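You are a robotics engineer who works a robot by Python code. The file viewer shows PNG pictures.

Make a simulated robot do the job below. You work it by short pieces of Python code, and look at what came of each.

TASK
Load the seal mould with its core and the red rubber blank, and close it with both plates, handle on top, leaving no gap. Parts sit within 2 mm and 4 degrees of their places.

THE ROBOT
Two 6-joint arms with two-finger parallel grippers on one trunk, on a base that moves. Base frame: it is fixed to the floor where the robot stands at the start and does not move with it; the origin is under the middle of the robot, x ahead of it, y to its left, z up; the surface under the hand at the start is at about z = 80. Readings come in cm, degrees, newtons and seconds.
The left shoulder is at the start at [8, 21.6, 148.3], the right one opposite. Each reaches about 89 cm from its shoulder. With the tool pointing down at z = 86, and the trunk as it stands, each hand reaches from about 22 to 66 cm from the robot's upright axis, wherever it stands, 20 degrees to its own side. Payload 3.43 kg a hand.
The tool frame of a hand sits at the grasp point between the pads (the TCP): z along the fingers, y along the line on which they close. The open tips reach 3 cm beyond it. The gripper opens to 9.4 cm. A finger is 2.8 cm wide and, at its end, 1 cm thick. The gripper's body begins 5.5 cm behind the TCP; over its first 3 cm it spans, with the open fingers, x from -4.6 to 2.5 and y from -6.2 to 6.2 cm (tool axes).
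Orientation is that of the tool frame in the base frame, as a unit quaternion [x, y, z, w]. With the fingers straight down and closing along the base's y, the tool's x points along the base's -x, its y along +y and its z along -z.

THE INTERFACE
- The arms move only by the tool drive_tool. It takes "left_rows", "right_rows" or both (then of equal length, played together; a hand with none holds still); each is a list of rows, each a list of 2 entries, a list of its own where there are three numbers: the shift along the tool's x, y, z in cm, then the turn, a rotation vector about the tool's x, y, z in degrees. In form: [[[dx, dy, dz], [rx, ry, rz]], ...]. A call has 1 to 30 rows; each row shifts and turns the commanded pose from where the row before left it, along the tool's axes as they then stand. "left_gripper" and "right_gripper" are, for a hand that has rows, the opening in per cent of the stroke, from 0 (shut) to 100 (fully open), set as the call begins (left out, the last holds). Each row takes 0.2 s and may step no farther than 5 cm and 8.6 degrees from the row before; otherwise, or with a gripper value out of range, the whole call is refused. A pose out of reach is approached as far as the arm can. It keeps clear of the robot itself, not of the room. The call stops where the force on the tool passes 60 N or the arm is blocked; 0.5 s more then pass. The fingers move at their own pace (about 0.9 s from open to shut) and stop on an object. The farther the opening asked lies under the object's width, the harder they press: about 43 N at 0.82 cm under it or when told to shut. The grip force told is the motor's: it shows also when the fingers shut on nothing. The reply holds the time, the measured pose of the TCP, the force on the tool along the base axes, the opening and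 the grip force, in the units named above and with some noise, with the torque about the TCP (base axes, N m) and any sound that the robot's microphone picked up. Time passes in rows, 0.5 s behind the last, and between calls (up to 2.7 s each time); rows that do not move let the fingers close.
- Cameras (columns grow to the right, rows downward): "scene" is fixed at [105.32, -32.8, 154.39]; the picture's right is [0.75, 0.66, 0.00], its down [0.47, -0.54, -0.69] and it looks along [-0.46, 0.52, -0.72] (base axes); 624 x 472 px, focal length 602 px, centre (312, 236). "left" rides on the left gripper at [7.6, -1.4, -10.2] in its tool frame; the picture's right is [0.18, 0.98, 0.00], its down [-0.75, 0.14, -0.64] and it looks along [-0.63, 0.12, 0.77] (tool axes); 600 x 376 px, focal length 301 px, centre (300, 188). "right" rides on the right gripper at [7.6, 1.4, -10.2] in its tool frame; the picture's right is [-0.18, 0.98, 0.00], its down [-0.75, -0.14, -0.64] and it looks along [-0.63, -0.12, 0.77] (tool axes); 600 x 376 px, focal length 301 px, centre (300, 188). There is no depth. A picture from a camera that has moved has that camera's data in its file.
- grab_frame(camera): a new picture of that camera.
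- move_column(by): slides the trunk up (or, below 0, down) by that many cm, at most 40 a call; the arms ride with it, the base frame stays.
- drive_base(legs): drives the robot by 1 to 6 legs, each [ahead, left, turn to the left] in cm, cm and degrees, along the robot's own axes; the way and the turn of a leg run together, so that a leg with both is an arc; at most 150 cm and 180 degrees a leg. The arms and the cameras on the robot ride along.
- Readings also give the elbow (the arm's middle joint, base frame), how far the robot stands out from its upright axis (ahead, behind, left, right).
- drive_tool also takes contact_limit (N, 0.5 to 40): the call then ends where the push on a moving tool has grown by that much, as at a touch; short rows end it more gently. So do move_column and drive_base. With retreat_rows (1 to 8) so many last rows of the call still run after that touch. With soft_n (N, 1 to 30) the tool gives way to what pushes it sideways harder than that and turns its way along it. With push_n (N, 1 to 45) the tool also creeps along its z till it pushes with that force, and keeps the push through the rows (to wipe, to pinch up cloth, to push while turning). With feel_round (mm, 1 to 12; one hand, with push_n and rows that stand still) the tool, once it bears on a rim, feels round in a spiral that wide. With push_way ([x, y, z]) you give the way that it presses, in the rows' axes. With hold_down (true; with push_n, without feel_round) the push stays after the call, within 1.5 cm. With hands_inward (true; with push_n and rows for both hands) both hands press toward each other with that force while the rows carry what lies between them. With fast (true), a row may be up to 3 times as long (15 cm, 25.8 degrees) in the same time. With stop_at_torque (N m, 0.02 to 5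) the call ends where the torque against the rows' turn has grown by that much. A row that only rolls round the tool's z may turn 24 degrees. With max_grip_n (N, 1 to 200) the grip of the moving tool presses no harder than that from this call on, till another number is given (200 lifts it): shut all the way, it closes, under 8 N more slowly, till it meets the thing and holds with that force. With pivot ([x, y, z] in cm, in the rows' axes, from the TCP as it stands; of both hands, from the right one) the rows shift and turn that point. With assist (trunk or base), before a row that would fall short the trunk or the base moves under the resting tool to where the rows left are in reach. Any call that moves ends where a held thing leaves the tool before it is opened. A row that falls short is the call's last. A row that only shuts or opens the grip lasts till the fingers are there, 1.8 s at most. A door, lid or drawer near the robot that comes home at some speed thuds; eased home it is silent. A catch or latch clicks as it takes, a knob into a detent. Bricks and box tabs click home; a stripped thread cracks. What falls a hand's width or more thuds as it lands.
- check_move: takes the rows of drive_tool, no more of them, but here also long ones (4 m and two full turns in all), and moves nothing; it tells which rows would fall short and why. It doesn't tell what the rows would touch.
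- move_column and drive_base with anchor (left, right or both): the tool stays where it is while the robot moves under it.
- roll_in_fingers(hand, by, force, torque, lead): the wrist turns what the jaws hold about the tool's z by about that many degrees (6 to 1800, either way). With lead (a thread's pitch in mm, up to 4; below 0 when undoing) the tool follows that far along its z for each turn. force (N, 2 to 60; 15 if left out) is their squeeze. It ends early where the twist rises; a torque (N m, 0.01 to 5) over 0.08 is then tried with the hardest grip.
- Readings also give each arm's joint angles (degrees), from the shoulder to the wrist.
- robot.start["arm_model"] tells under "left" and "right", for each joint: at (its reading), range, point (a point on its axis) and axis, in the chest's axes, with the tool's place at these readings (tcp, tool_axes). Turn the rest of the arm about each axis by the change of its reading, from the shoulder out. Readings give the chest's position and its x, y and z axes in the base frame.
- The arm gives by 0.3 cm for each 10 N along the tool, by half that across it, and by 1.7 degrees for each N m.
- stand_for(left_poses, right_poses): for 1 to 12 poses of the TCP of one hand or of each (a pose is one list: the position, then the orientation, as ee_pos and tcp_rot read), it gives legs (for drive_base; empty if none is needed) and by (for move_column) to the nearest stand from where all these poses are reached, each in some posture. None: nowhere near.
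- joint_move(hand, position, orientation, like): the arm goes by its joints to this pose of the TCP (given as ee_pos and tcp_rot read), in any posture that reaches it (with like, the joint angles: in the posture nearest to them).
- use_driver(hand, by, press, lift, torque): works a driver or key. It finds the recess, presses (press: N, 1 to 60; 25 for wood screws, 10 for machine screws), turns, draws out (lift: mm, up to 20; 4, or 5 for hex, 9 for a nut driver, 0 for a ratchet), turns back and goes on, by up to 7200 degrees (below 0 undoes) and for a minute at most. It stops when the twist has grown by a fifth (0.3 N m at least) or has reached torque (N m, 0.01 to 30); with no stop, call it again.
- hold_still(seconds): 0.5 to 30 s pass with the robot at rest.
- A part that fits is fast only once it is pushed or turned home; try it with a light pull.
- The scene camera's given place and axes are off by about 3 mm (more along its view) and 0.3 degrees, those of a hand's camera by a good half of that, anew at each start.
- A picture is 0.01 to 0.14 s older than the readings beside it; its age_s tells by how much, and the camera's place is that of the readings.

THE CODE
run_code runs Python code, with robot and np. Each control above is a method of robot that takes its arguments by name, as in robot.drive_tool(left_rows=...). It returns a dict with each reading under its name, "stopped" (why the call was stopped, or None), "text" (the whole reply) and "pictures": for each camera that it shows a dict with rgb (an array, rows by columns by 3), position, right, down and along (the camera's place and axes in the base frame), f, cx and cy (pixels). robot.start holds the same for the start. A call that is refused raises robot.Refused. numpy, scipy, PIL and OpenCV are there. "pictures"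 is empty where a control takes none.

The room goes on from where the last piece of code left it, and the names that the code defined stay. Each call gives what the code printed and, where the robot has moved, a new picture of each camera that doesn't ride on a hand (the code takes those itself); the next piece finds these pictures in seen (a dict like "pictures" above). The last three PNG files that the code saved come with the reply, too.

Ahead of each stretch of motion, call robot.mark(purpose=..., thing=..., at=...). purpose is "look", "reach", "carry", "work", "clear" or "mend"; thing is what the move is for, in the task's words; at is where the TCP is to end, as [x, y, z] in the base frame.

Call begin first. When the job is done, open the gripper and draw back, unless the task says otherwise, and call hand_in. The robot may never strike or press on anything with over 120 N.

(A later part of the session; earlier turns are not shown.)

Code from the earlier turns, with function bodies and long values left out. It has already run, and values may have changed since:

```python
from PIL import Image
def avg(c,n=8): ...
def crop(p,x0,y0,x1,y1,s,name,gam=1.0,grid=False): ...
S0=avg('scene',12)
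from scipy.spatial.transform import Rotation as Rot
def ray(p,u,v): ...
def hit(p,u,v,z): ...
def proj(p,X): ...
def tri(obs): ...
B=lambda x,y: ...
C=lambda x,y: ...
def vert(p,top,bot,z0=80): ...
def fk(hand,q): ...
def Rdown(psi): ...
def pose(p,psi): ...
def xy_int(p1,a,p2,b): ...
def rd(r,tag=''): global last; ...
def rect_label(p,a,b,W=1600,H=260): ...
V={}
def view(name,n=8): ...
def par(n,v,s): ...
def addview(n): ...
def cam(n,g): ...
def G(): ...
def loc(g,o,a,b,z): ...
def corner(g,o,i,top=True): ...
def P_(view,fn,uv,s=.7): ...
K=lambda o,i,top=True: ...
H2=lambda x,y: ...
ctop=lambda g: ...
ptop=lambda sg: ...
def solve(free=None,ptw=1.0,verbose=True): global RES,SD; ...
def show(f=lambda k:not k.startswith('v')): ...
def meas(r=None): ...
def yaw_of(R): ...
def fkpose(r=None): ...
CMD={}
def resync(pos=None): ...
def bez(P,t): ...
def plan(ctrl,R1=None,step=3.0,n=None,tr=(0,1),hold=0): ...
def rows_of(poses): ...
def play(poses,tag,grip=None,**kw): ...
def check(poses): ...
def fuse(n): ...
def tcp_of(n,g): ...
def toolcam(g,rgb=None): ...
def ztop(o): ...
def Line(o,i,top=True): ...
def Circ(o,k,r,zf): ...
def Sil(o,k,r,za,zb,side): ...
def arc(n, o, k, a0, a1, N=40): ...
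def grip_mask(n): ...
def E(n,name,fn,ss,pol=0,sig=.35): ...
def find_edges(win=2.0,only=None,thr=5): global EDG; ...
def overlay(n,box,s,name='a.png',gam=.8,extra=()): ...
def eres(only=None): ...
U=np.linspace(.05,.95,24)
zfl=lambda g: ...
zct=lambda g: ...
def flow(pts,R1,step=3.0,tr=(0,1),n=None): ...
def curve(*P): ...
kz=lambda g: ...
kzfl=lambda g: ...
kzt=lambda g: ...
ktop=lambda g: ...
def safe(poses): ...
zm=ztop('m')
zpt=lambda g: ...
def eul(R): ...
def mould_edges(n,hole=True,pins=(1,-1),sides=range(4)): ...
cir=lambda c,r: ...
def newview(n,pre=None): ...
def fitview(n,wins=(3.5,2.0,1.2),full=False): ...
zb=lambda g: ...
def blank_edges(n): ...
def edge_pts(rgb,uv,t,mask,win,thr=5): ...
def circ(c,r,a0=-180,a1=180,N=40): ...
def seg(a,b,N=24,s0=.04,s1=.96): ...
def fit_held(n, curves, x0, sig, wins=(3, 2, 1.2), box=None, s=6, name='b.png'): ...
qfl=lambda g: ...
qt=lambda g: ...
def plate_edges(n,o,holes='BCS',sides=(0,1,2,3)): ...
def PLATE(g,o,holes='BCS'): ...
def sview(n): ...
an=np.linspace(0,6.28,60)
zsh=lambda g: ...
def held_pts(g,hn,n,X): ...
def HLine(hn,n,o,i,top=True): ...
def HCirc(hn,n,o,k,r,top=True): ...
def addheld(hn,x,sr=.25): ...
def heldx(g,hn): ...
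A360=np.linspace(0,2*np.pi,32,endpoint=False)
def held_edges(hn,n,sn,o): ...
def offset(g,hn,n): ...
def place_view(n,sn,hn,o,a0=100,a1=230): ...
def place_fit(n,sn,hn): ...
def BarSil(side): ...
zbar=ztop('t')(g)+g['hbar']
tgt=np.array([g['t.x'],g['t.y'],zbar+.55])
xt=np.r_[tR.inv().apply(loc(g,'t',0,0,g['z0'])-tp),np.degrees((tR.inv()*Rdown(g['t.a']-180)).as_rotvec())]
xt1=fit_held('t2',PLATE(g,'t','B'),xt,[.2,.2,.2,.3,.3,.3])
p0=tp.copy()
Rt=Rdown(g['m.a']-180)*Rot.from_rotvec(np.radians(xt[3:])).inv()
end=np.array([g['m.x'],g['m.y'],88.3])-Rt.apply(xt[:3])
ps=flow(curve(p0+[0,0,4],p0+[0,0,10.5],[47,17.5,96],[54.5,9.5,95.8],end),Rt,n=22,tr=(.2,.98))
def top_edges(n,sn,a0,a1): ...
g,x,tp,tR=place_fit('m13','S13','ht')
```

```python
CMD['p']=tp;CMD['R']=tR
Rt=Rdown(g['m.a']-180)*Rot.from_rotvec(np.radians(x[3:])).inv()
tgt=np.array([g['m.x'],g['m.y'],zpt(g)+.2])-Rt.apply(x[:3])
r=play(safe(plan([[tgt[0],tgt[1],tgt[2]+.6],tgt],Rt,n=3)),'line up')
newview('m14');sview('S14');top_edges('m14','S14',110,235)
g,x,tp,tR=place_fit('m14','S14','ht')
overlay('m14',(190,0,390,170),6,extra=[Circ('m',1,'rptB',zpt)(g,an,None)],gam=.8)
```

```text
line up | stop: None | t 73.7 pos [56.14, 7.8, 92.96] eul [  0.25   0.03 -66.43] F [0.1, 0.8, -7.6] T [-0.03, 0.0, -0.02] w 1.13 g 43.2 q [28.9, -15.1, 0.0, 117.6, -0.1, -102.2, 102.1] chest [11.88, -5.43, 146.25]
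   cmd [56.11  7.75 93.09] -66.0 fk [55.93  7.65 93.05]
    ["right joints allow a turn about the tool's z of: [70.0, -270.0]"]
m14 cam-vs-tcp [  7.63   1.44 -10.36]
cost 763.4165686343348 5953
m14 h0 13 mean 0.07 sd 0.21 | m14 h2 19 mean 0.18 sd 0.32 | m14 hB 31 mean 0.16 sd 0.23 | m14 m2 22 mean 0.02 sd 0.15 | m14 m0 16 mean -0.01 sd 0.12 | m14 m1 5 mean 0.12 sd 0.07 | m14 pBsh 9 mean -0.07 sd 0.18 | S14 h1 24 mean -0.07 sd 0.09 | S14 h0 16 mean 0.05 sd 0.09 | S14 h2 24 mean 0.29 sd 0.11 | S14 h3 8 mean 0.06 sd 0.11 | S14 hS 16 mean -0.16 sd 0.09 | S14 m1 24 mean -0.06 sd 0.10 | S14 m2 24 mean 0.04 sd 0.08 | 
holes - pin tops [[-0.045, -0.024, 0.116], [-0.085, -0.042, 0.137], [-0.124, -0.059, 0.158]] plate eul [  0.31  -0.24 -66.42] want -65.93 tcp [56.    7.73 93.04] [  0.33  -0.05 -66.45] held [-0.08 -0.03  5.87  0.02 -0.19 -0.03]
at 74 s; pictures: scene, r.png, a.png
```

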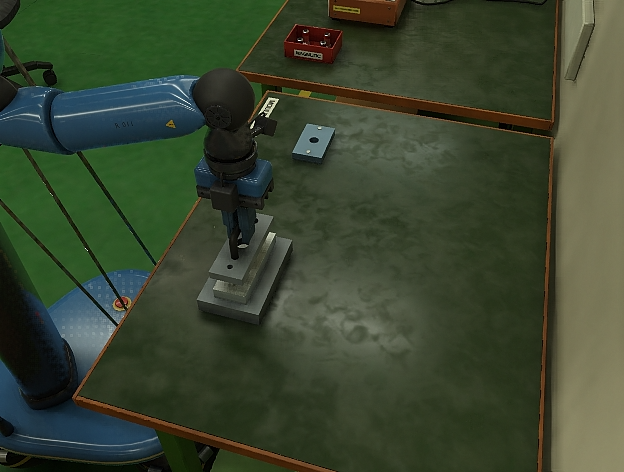

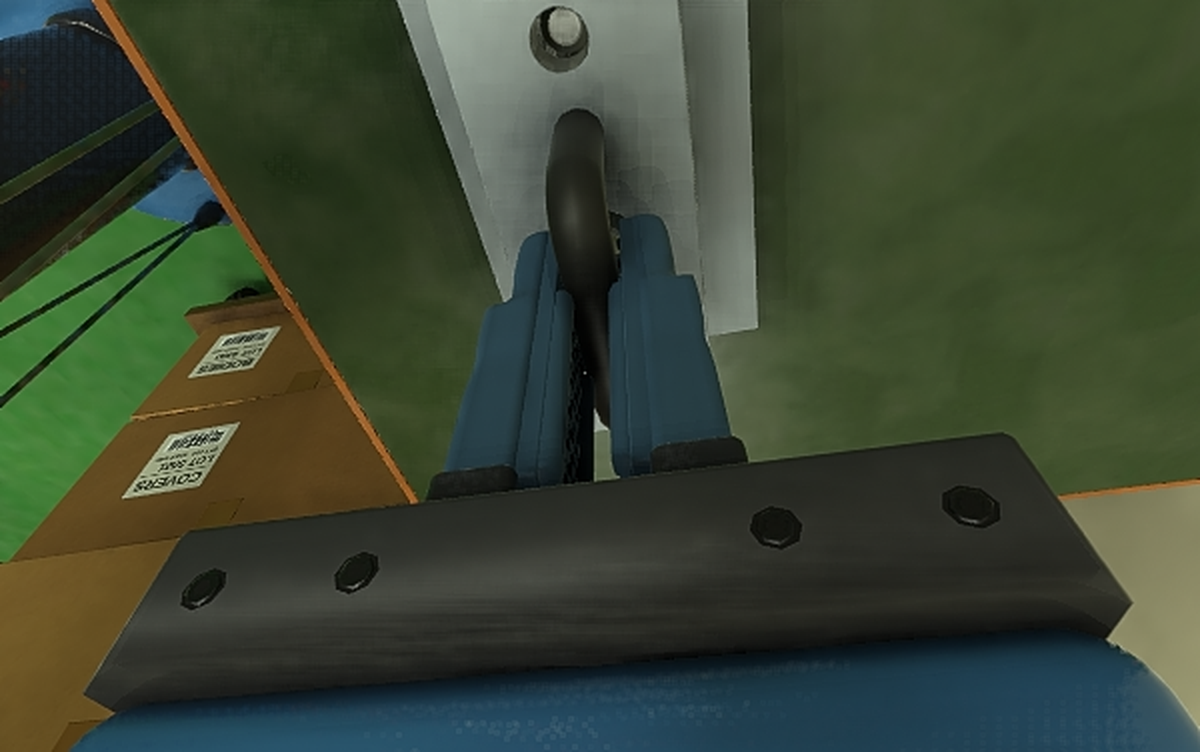

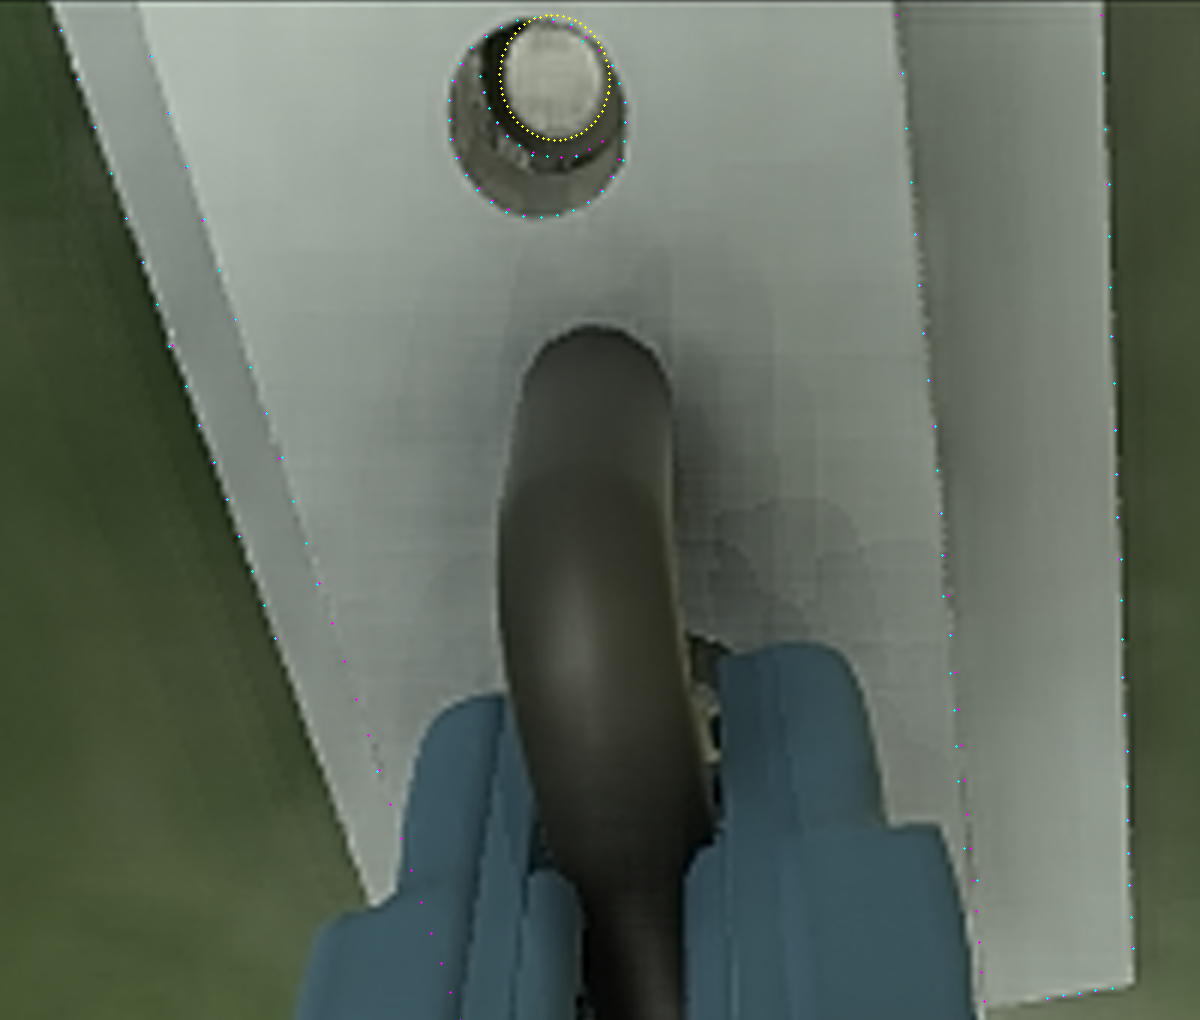

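```python
CMD['p']=tp;CMD['R']=tR
xy=tp[:2]+[.06,.03];Rt=Rot.from_euler('z',.3,degrees=True)*tR
zend=ztop('p')(g)+x[2];print(zend)
zs=[93.0,92.85,92.68,92.5,92.3,92.1,91.85,91.55,91.2,90.9,90.6,90.35,90.15,90.0,89.87]
ps=[(np.r_[xy,z],Rt) for z in zs]
robot.mark(purpose='carry',thing='top plate with handle',at=[xy[0],xy[1],zend])
r=play(safe(ps),'slide on',contact_limit=25)
newview('m15');sview('S15');crop(V['S15'],190,195,300,325,8,'b.png',.8)
```

```text
90.55220895555085
slide on | stop: None | t 76.9 pos [56.13, 7.71, 90.5] eul [  0.42   0.41 -65.92] F [-0.2, -3.4, 12.2] T [0.13, 0.19, -0.01] w 1.13 g 43.1 q [29.2, -15.0, 0.0, 112.9, 0.3, -97.5, 101.3] chest [11.79, -5.54, 146.31]
   cmd [56.06  7.76 89.87] -66.15 fk [56.13  7.75 90.62]
    ["right joints allow a turn about the tool's z of: [70.0, -270.0]"]
m15 cam-vs-tcp [  7.76   1.52 -10.31]
at 77 s; pictures: scene, r.png, b.png
```

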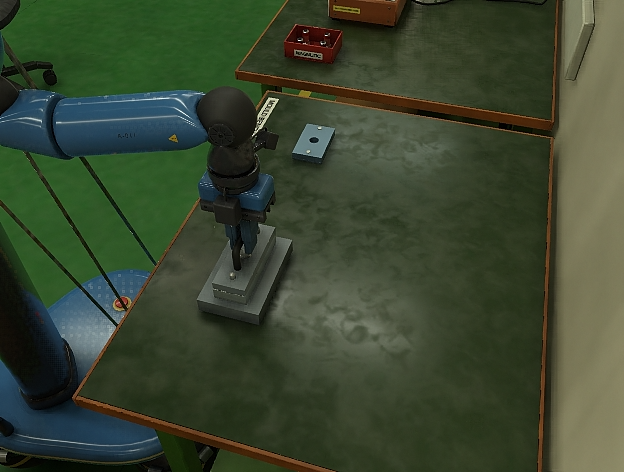

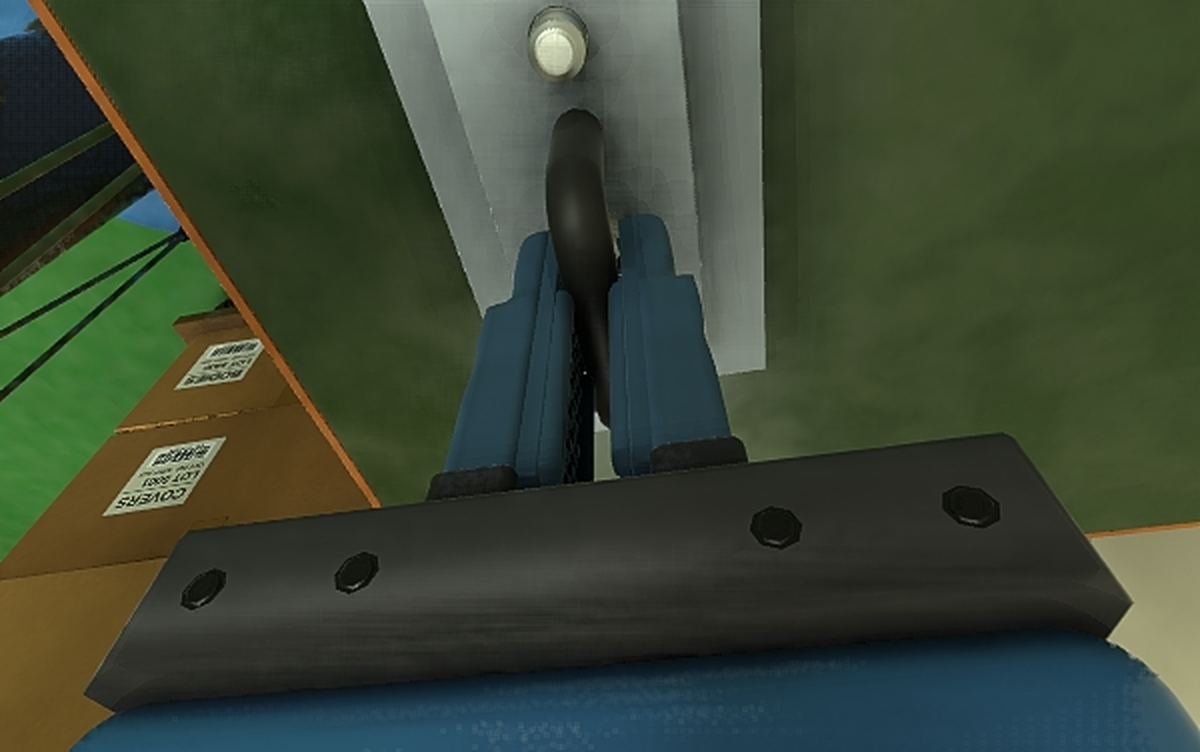

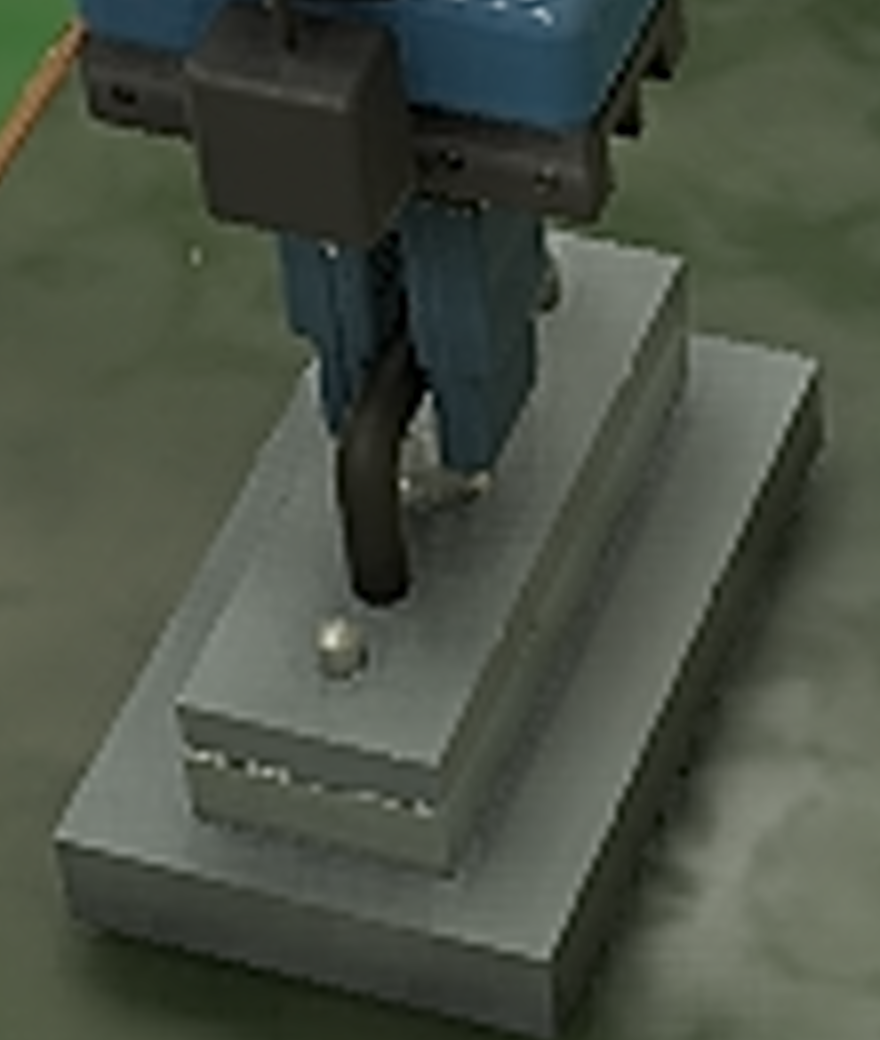

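```python
addheld('hu',heldx(g,'ht'),sr=.4)
n,sn='m15','S15'
for i in(0,2): E(n,f'h{i}',HLine('hu',n,'t',i),np.linspace(.04,.96,36))
E(n,'m2',Line('m',2),np.linspace(.04,.96,30));E(n,'m0',Line('m',0),np.linspace(.04,.55,20));E(n,'m1',Line('m',1),np.linspace(.86,.97,6))
E(n,'pBsh',Circ('m',1,'rpB',zsh),arc(n,'m',1,80,280,14));E(n,'hB',HCirc('hu',n,'t',1,'trB'),np.radians(np.linspace(-40,70,12)))
E(sn,'h1',HLine('hu',n,'t',1),U);E(sn,'h0',HLine('hu',n,'t',0),np.linspace(.62,.95,14));E(sn,'h2',HLine('hu',n,'t',2),U);E(sn,'h3',HLine('hu',n,'t',3),np.linspace(.05,.4,8))
E(sn,'m1',Line('m',1),U);E(sn,'m2',Line('m',2),U)
g,x,tp,tR=place_fit(n,sn,'hu')
cs=np.array([[6.8,2.6,0],[6.8,-2.6,0],[-6.8,2.6,0],[-6.8,-2.6,0]])
print('gap at corners',(held_pts(g,'hu',n,cs)[:,2]-ztop('p')(g)).round(3))
overlay(sn,(205,255,265,310),16,'b.png')
```

```text
cost 780.9847694728736 6169
m15 h0 15 mean -0.07 sd 0.20 | m15 h2 20 mean 0.00 sd 0.24 | m15 m2 23 mean -0.01 sd 0.16 | m15 m0 17 mean -0.01 sd 0.06 | m15 m1 6 mean 0.13 sd 0.09 | m15 pBsh 12 mean -0.06 sd 0.32 | m15 hB 9 mean 0.06 sd 0.17 | S15 h1 24 mean 0.01 sd 0.10 | S15 h0 10 mean 0.10 sd 0.15 | S15 h2 24 mean 0.09 sd 0.12 | S15 h3 8 mean 0.07 sd 0.11 | S15 m1 24 mean -0.10 sd 0.11 | S15 m2 24 mean 0.04 sd 0.07 | 
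holes - pin tops [[-0.009, 0.079, -2.34], [-0.02, 0.074, -2.349], [-0.031, 0.069, -2.358]] plate eul [  0.41   0.1  -66.07] want -65.93 tcp [56.11  7.8  90.59] [  0.48   0.28 -65.95] held [-0.06 -0.06  5.91  0.07 -0.18  0.12]
gap at corners [ 0.03 -0.01  0.01 -0.03]
at 77 s; pictures: a.png, b.png
```

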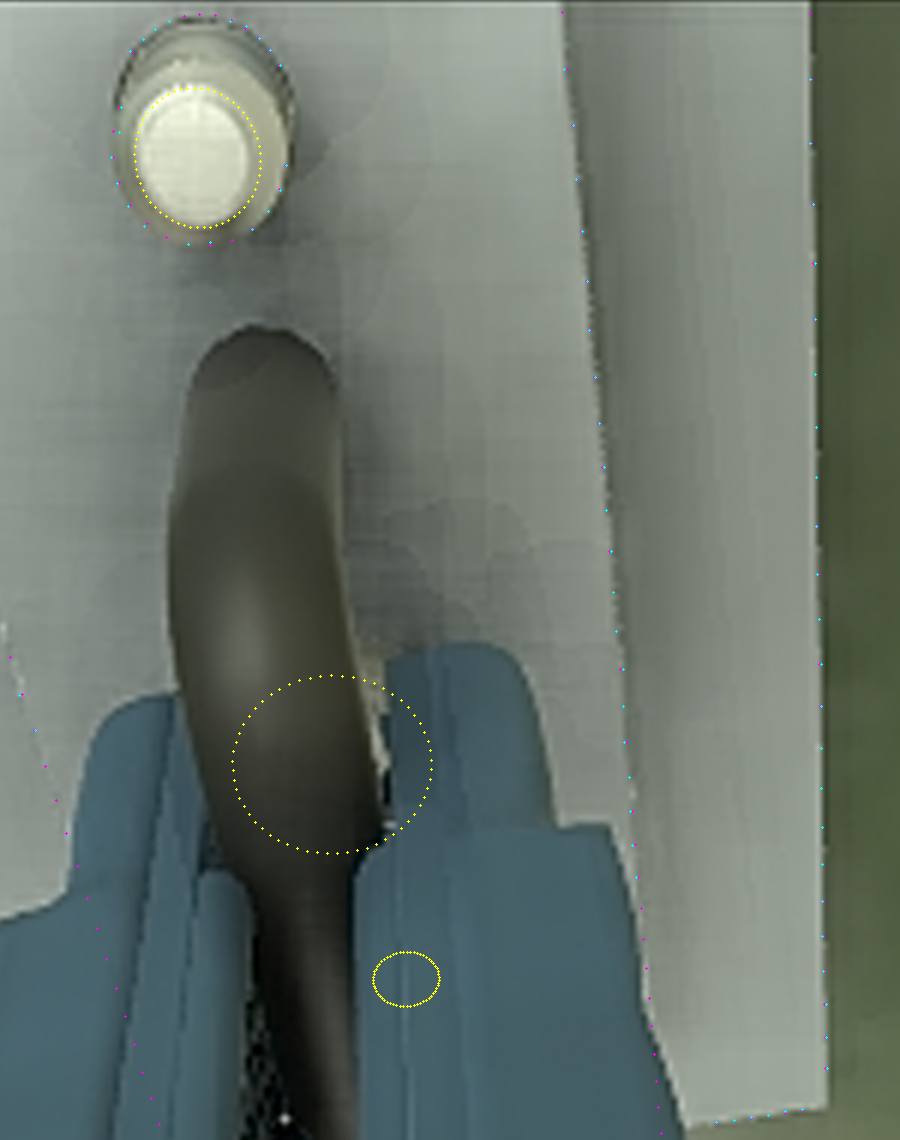

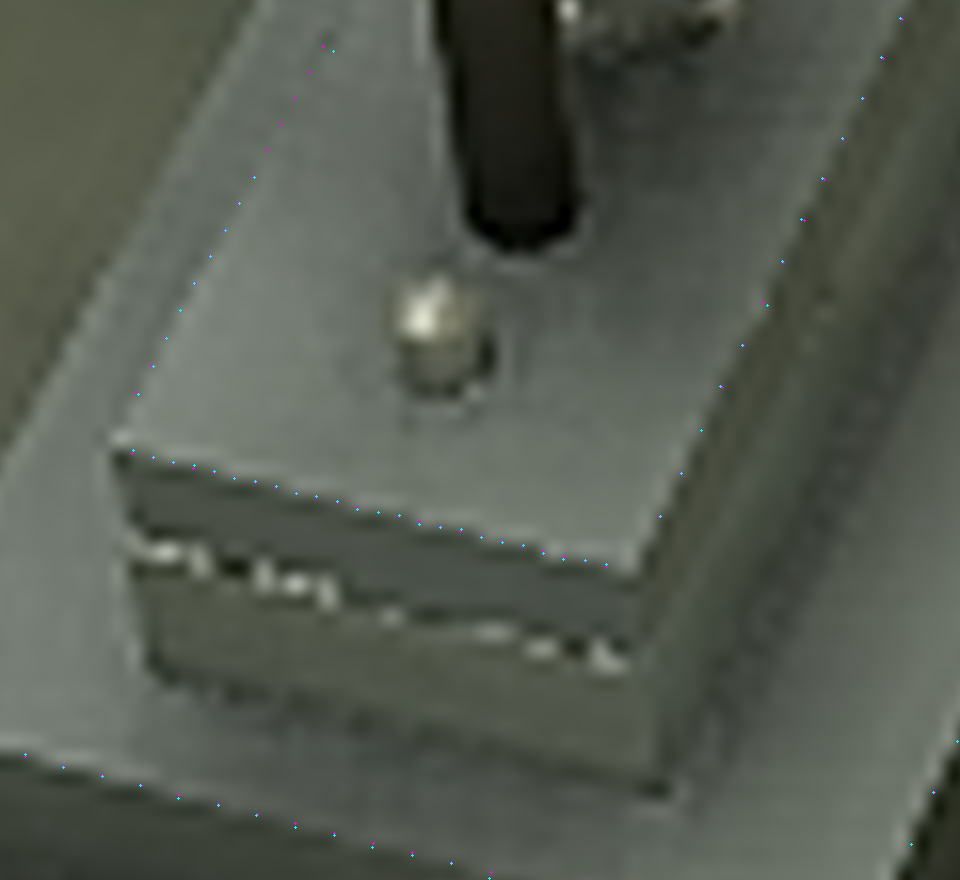

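```python
CMD['p']=tp;CMD['R']=tR;p0=tp.copy();end=np.array([48.5,18.5,97.5])
robot.mark(purpose='clear',thing='top plate with handle',at=end.tolist())
ps=[(p0,tR)]*3+flow(curve(p0+[0,0,3],p0+[0,0,7],[53,12,97.5],end),tR,step=2.2)
r=play(safe(ps),'release and clear',grip=70)
newview('end');sview('Send')
crop(V['Send'],185,205,305,330,9,'b.png',.8)
```

```text
release and clear | stop: None | t 81.4 pos [48.39, 18.6, 96.76] eul [  0.1    0.06 -66.01] F [-0.1, -0.2, -0.2] T [-0.03, 0.02, -0.05] w 6.58 g 0.1 q [2.2, -8.5, 0.0, 118.6, 0.1, -109.9, 128.4] chest [11.75, -5.49, 146.24]
   cmd [48.5 18.5 97.5] -65.95 fk [48.29 18.56 96.8 ]
    ["right joints allow a turn about the tool's z of: [40.0, -300.0]"]
end cam-vs-tcp [  7.75   1.48 -10.29]
at 81 s; pictures: scene, r.png, b.png
```

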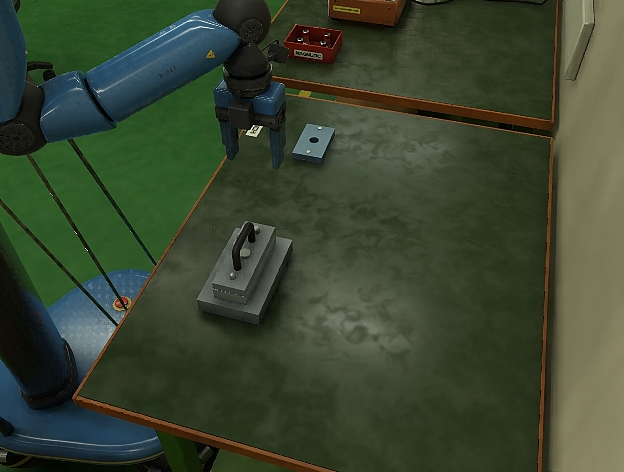

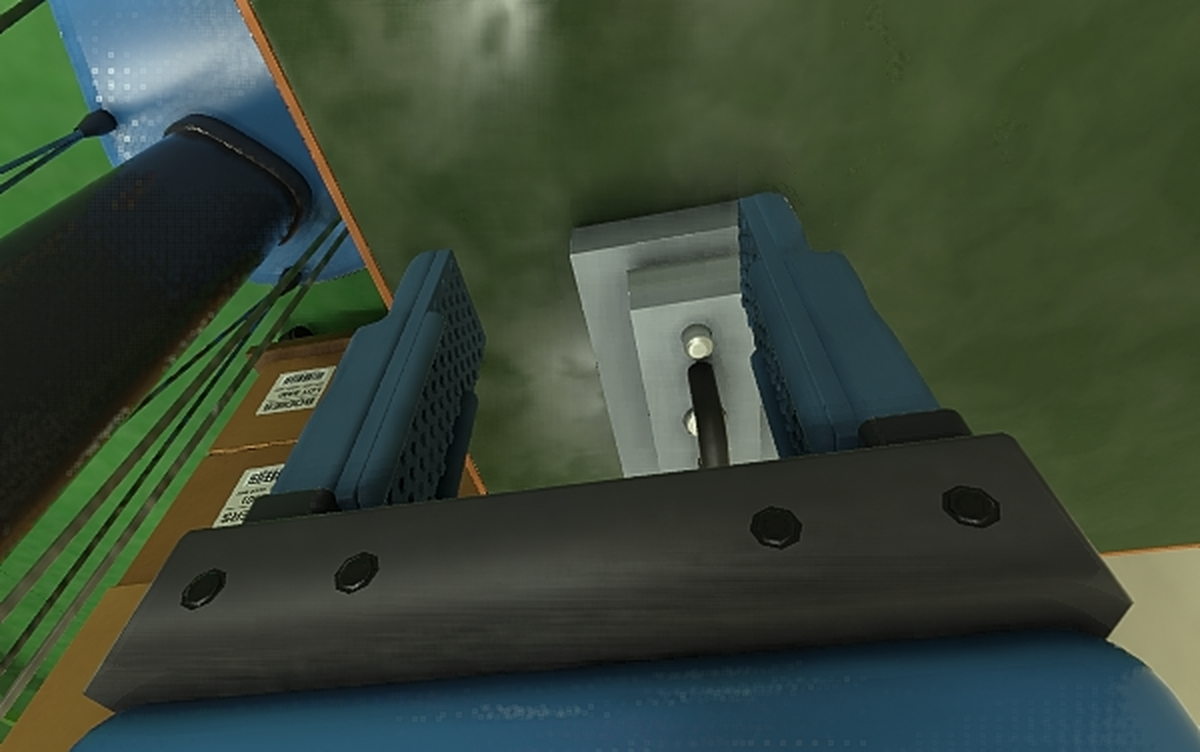

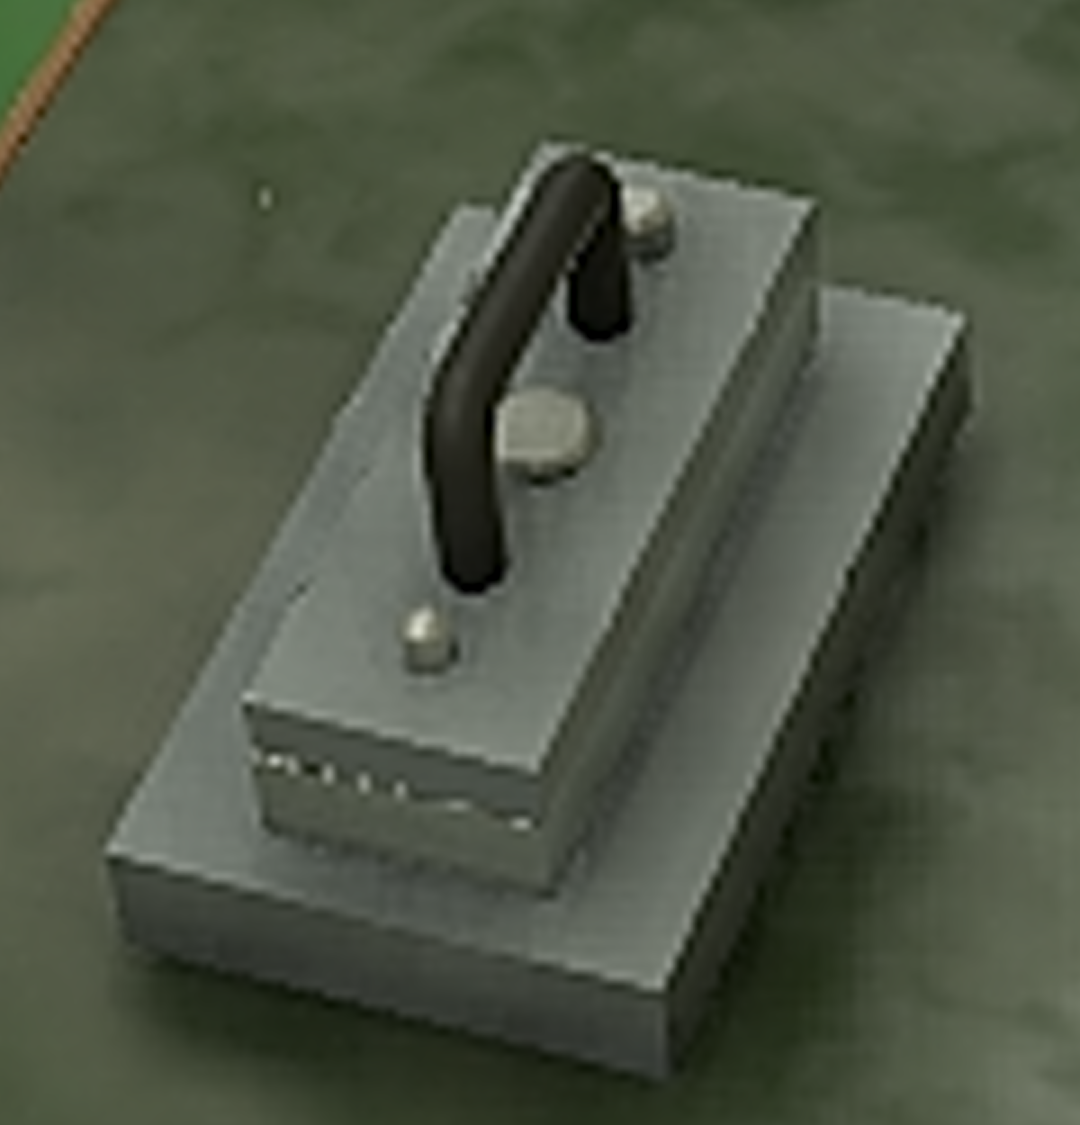

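```python
g=G()
for k in'xya': par('u.'+k,g['m.'+k],.3 if k!='a' else 2)
par('u.L',g['t.L'],.005);par('u.W',g['t.W'],.005);par('u.h',g['t.h'],.005);par('u.dz',g['p.dz']+g['p.h'],.3)
n,sn='end','Send'
E(n,'m3',Line('m',3),U);E(n,'m3b',Line('m',3,False),U);E(n,'m0',Line('m',0),U);E(n,'u3',Line('u',3),U);E(n,'u0',Line('u',0),U);E(n,'pBsh',Circ('m',1,'rpB',zsh),arc(n,'m',1,80,280,14))
E(sn,'m1',Line('m',1),U);E(sn,'m2',Line('m',2),U);E(sn,'u1',Line('u',1),U);E(sn,'u2',Line('u',2),U);E(sn,'u3',Line('u',3),U[:12])
for w in(3,1.5):
    find_edges(w,only=[n,sn]);solve(free=lambda k:k.startswith(('vend','u.')),verbose=False)
find_edges(1.2,only=[n,sn]);solve(free=lambda k:k.startswith(('vend','u.')));eres([n,sn]);g=G()
print('top plate off centre mm',10*(g['u.x']-g['m.x']),10*(g['u.y']-g['m.y']),'deg',g['u.a']-g['m.a'])
print('gaps mm: lower',10*(g['p.dz']-g['m.h']),'upper',10*(g['u.dz']-g['p.dz']-g['p.h']),'+-',10*SD['u.dz'])
crop(V['end'],275,90,395,240,8,'a.png',.9)
d=np.abs(V['Send']['rgb']-S0['rgb']).max(2);Image.fromarray(np.clip(d*4,0,255).astype(np.uint8)).resize((1248,944)).save('c.png')
```

```text
cost 789.8337612030138 6370
end m3 18 mean -0.13 sd 0.16 | end m3b 19 mean 0.04 sd 0.08 | end m0 22 mean -0.00 sd 0.16 | end u3 21 mean 0.00 sd 0.08 | end u0 18 mean 0.00 sd 0.14 | end pBsh 12 mean -0.04 sd 0.29 | Send m1 24 mean -0.11 sd 0.12 | Send m2 24 mean 0.04 sd 0.07 | Send u1 24 mean 0.00 sd 0.09 | Send u2 24 mean -0.00 sd 0.10 | Send u3 12 mean 0.00 sd 0.11 | 
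top plate off centre mm 0.07769913497121195 0.24094673690919777 deg 0.003940633711081887
gaps mm: lower 0.4412366957330116 upper 0.6383935733228774 +- 0.16736197717562598
at 81 s; pictures: a.png, c.png
```

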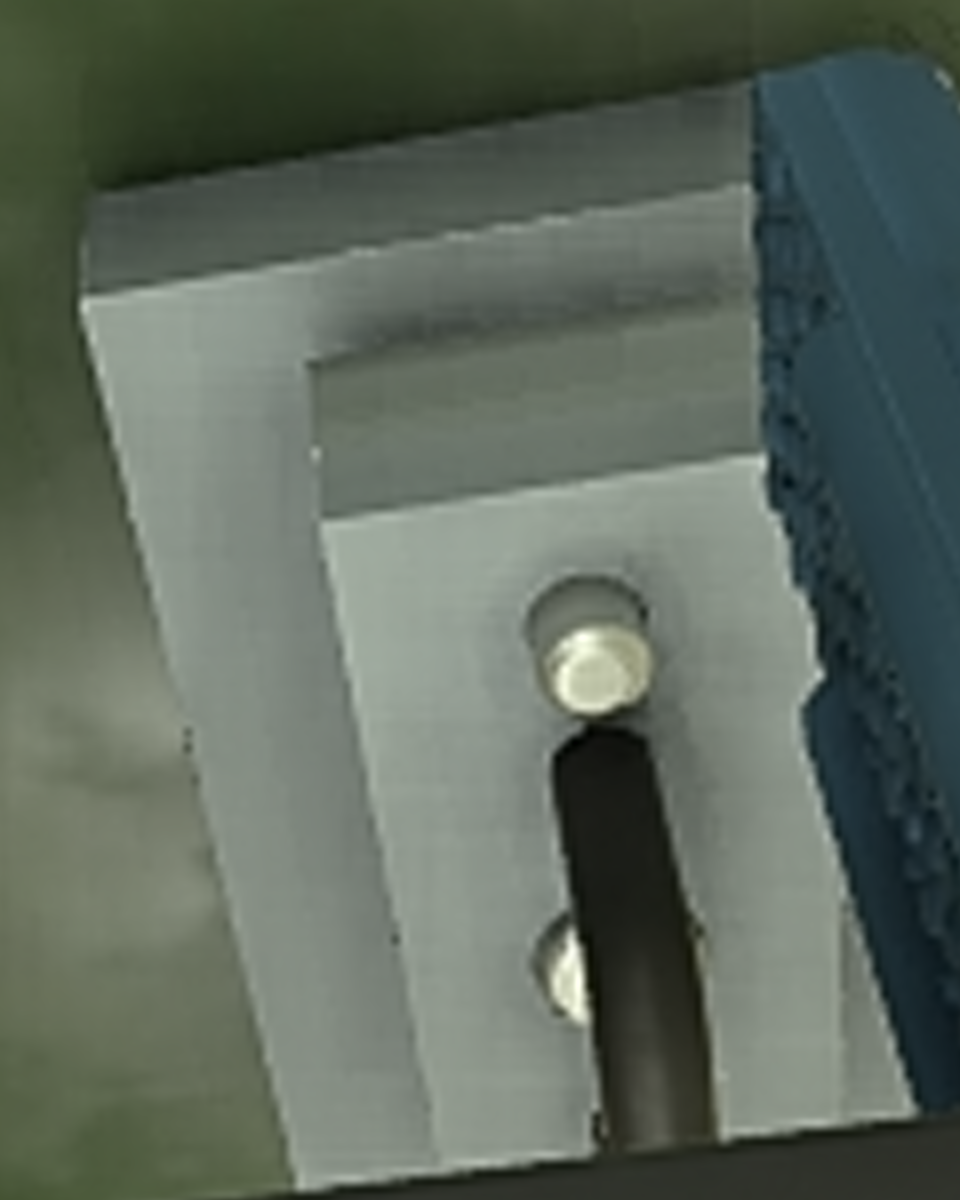

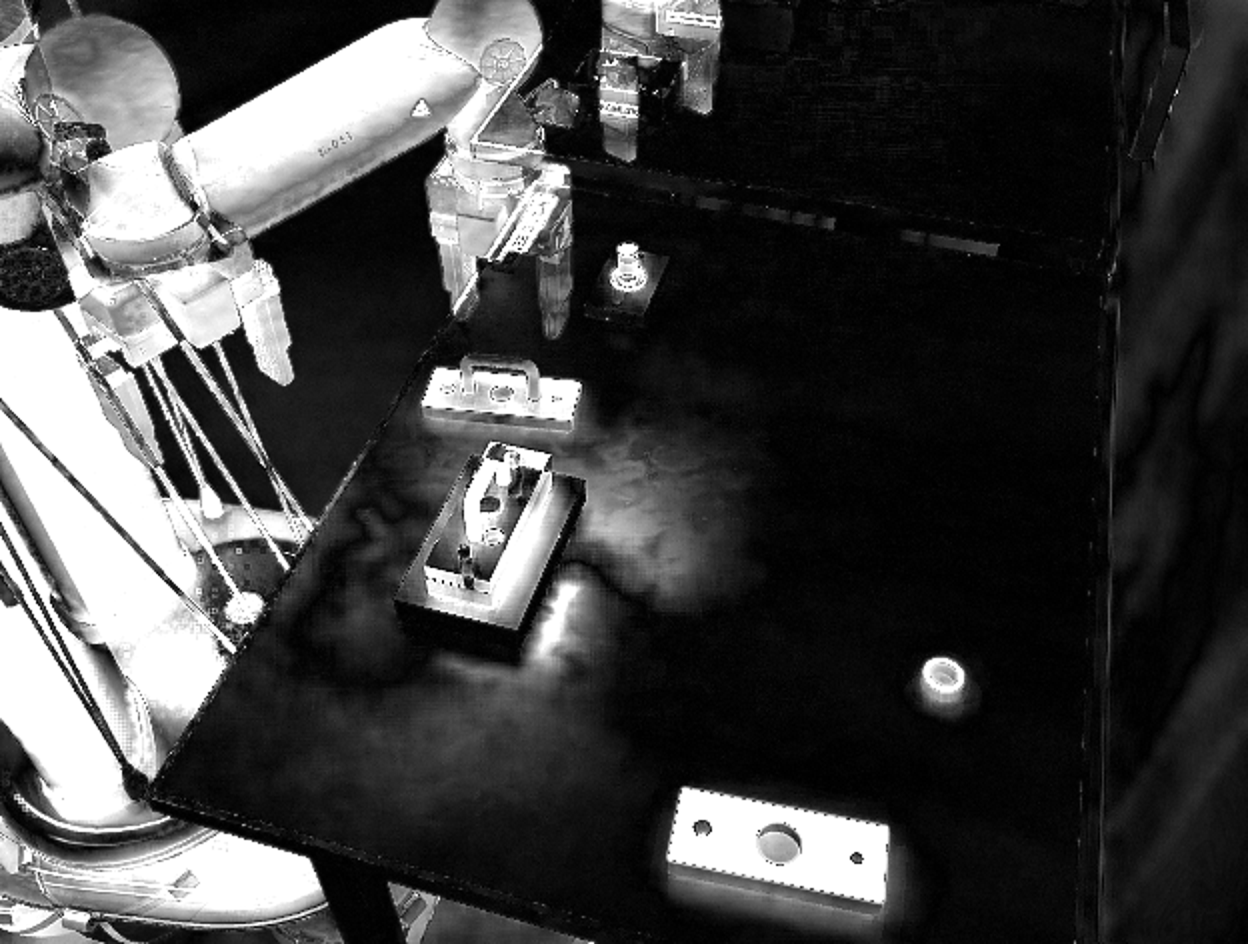

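Request:
hand_in()

```text
Handed in.
```

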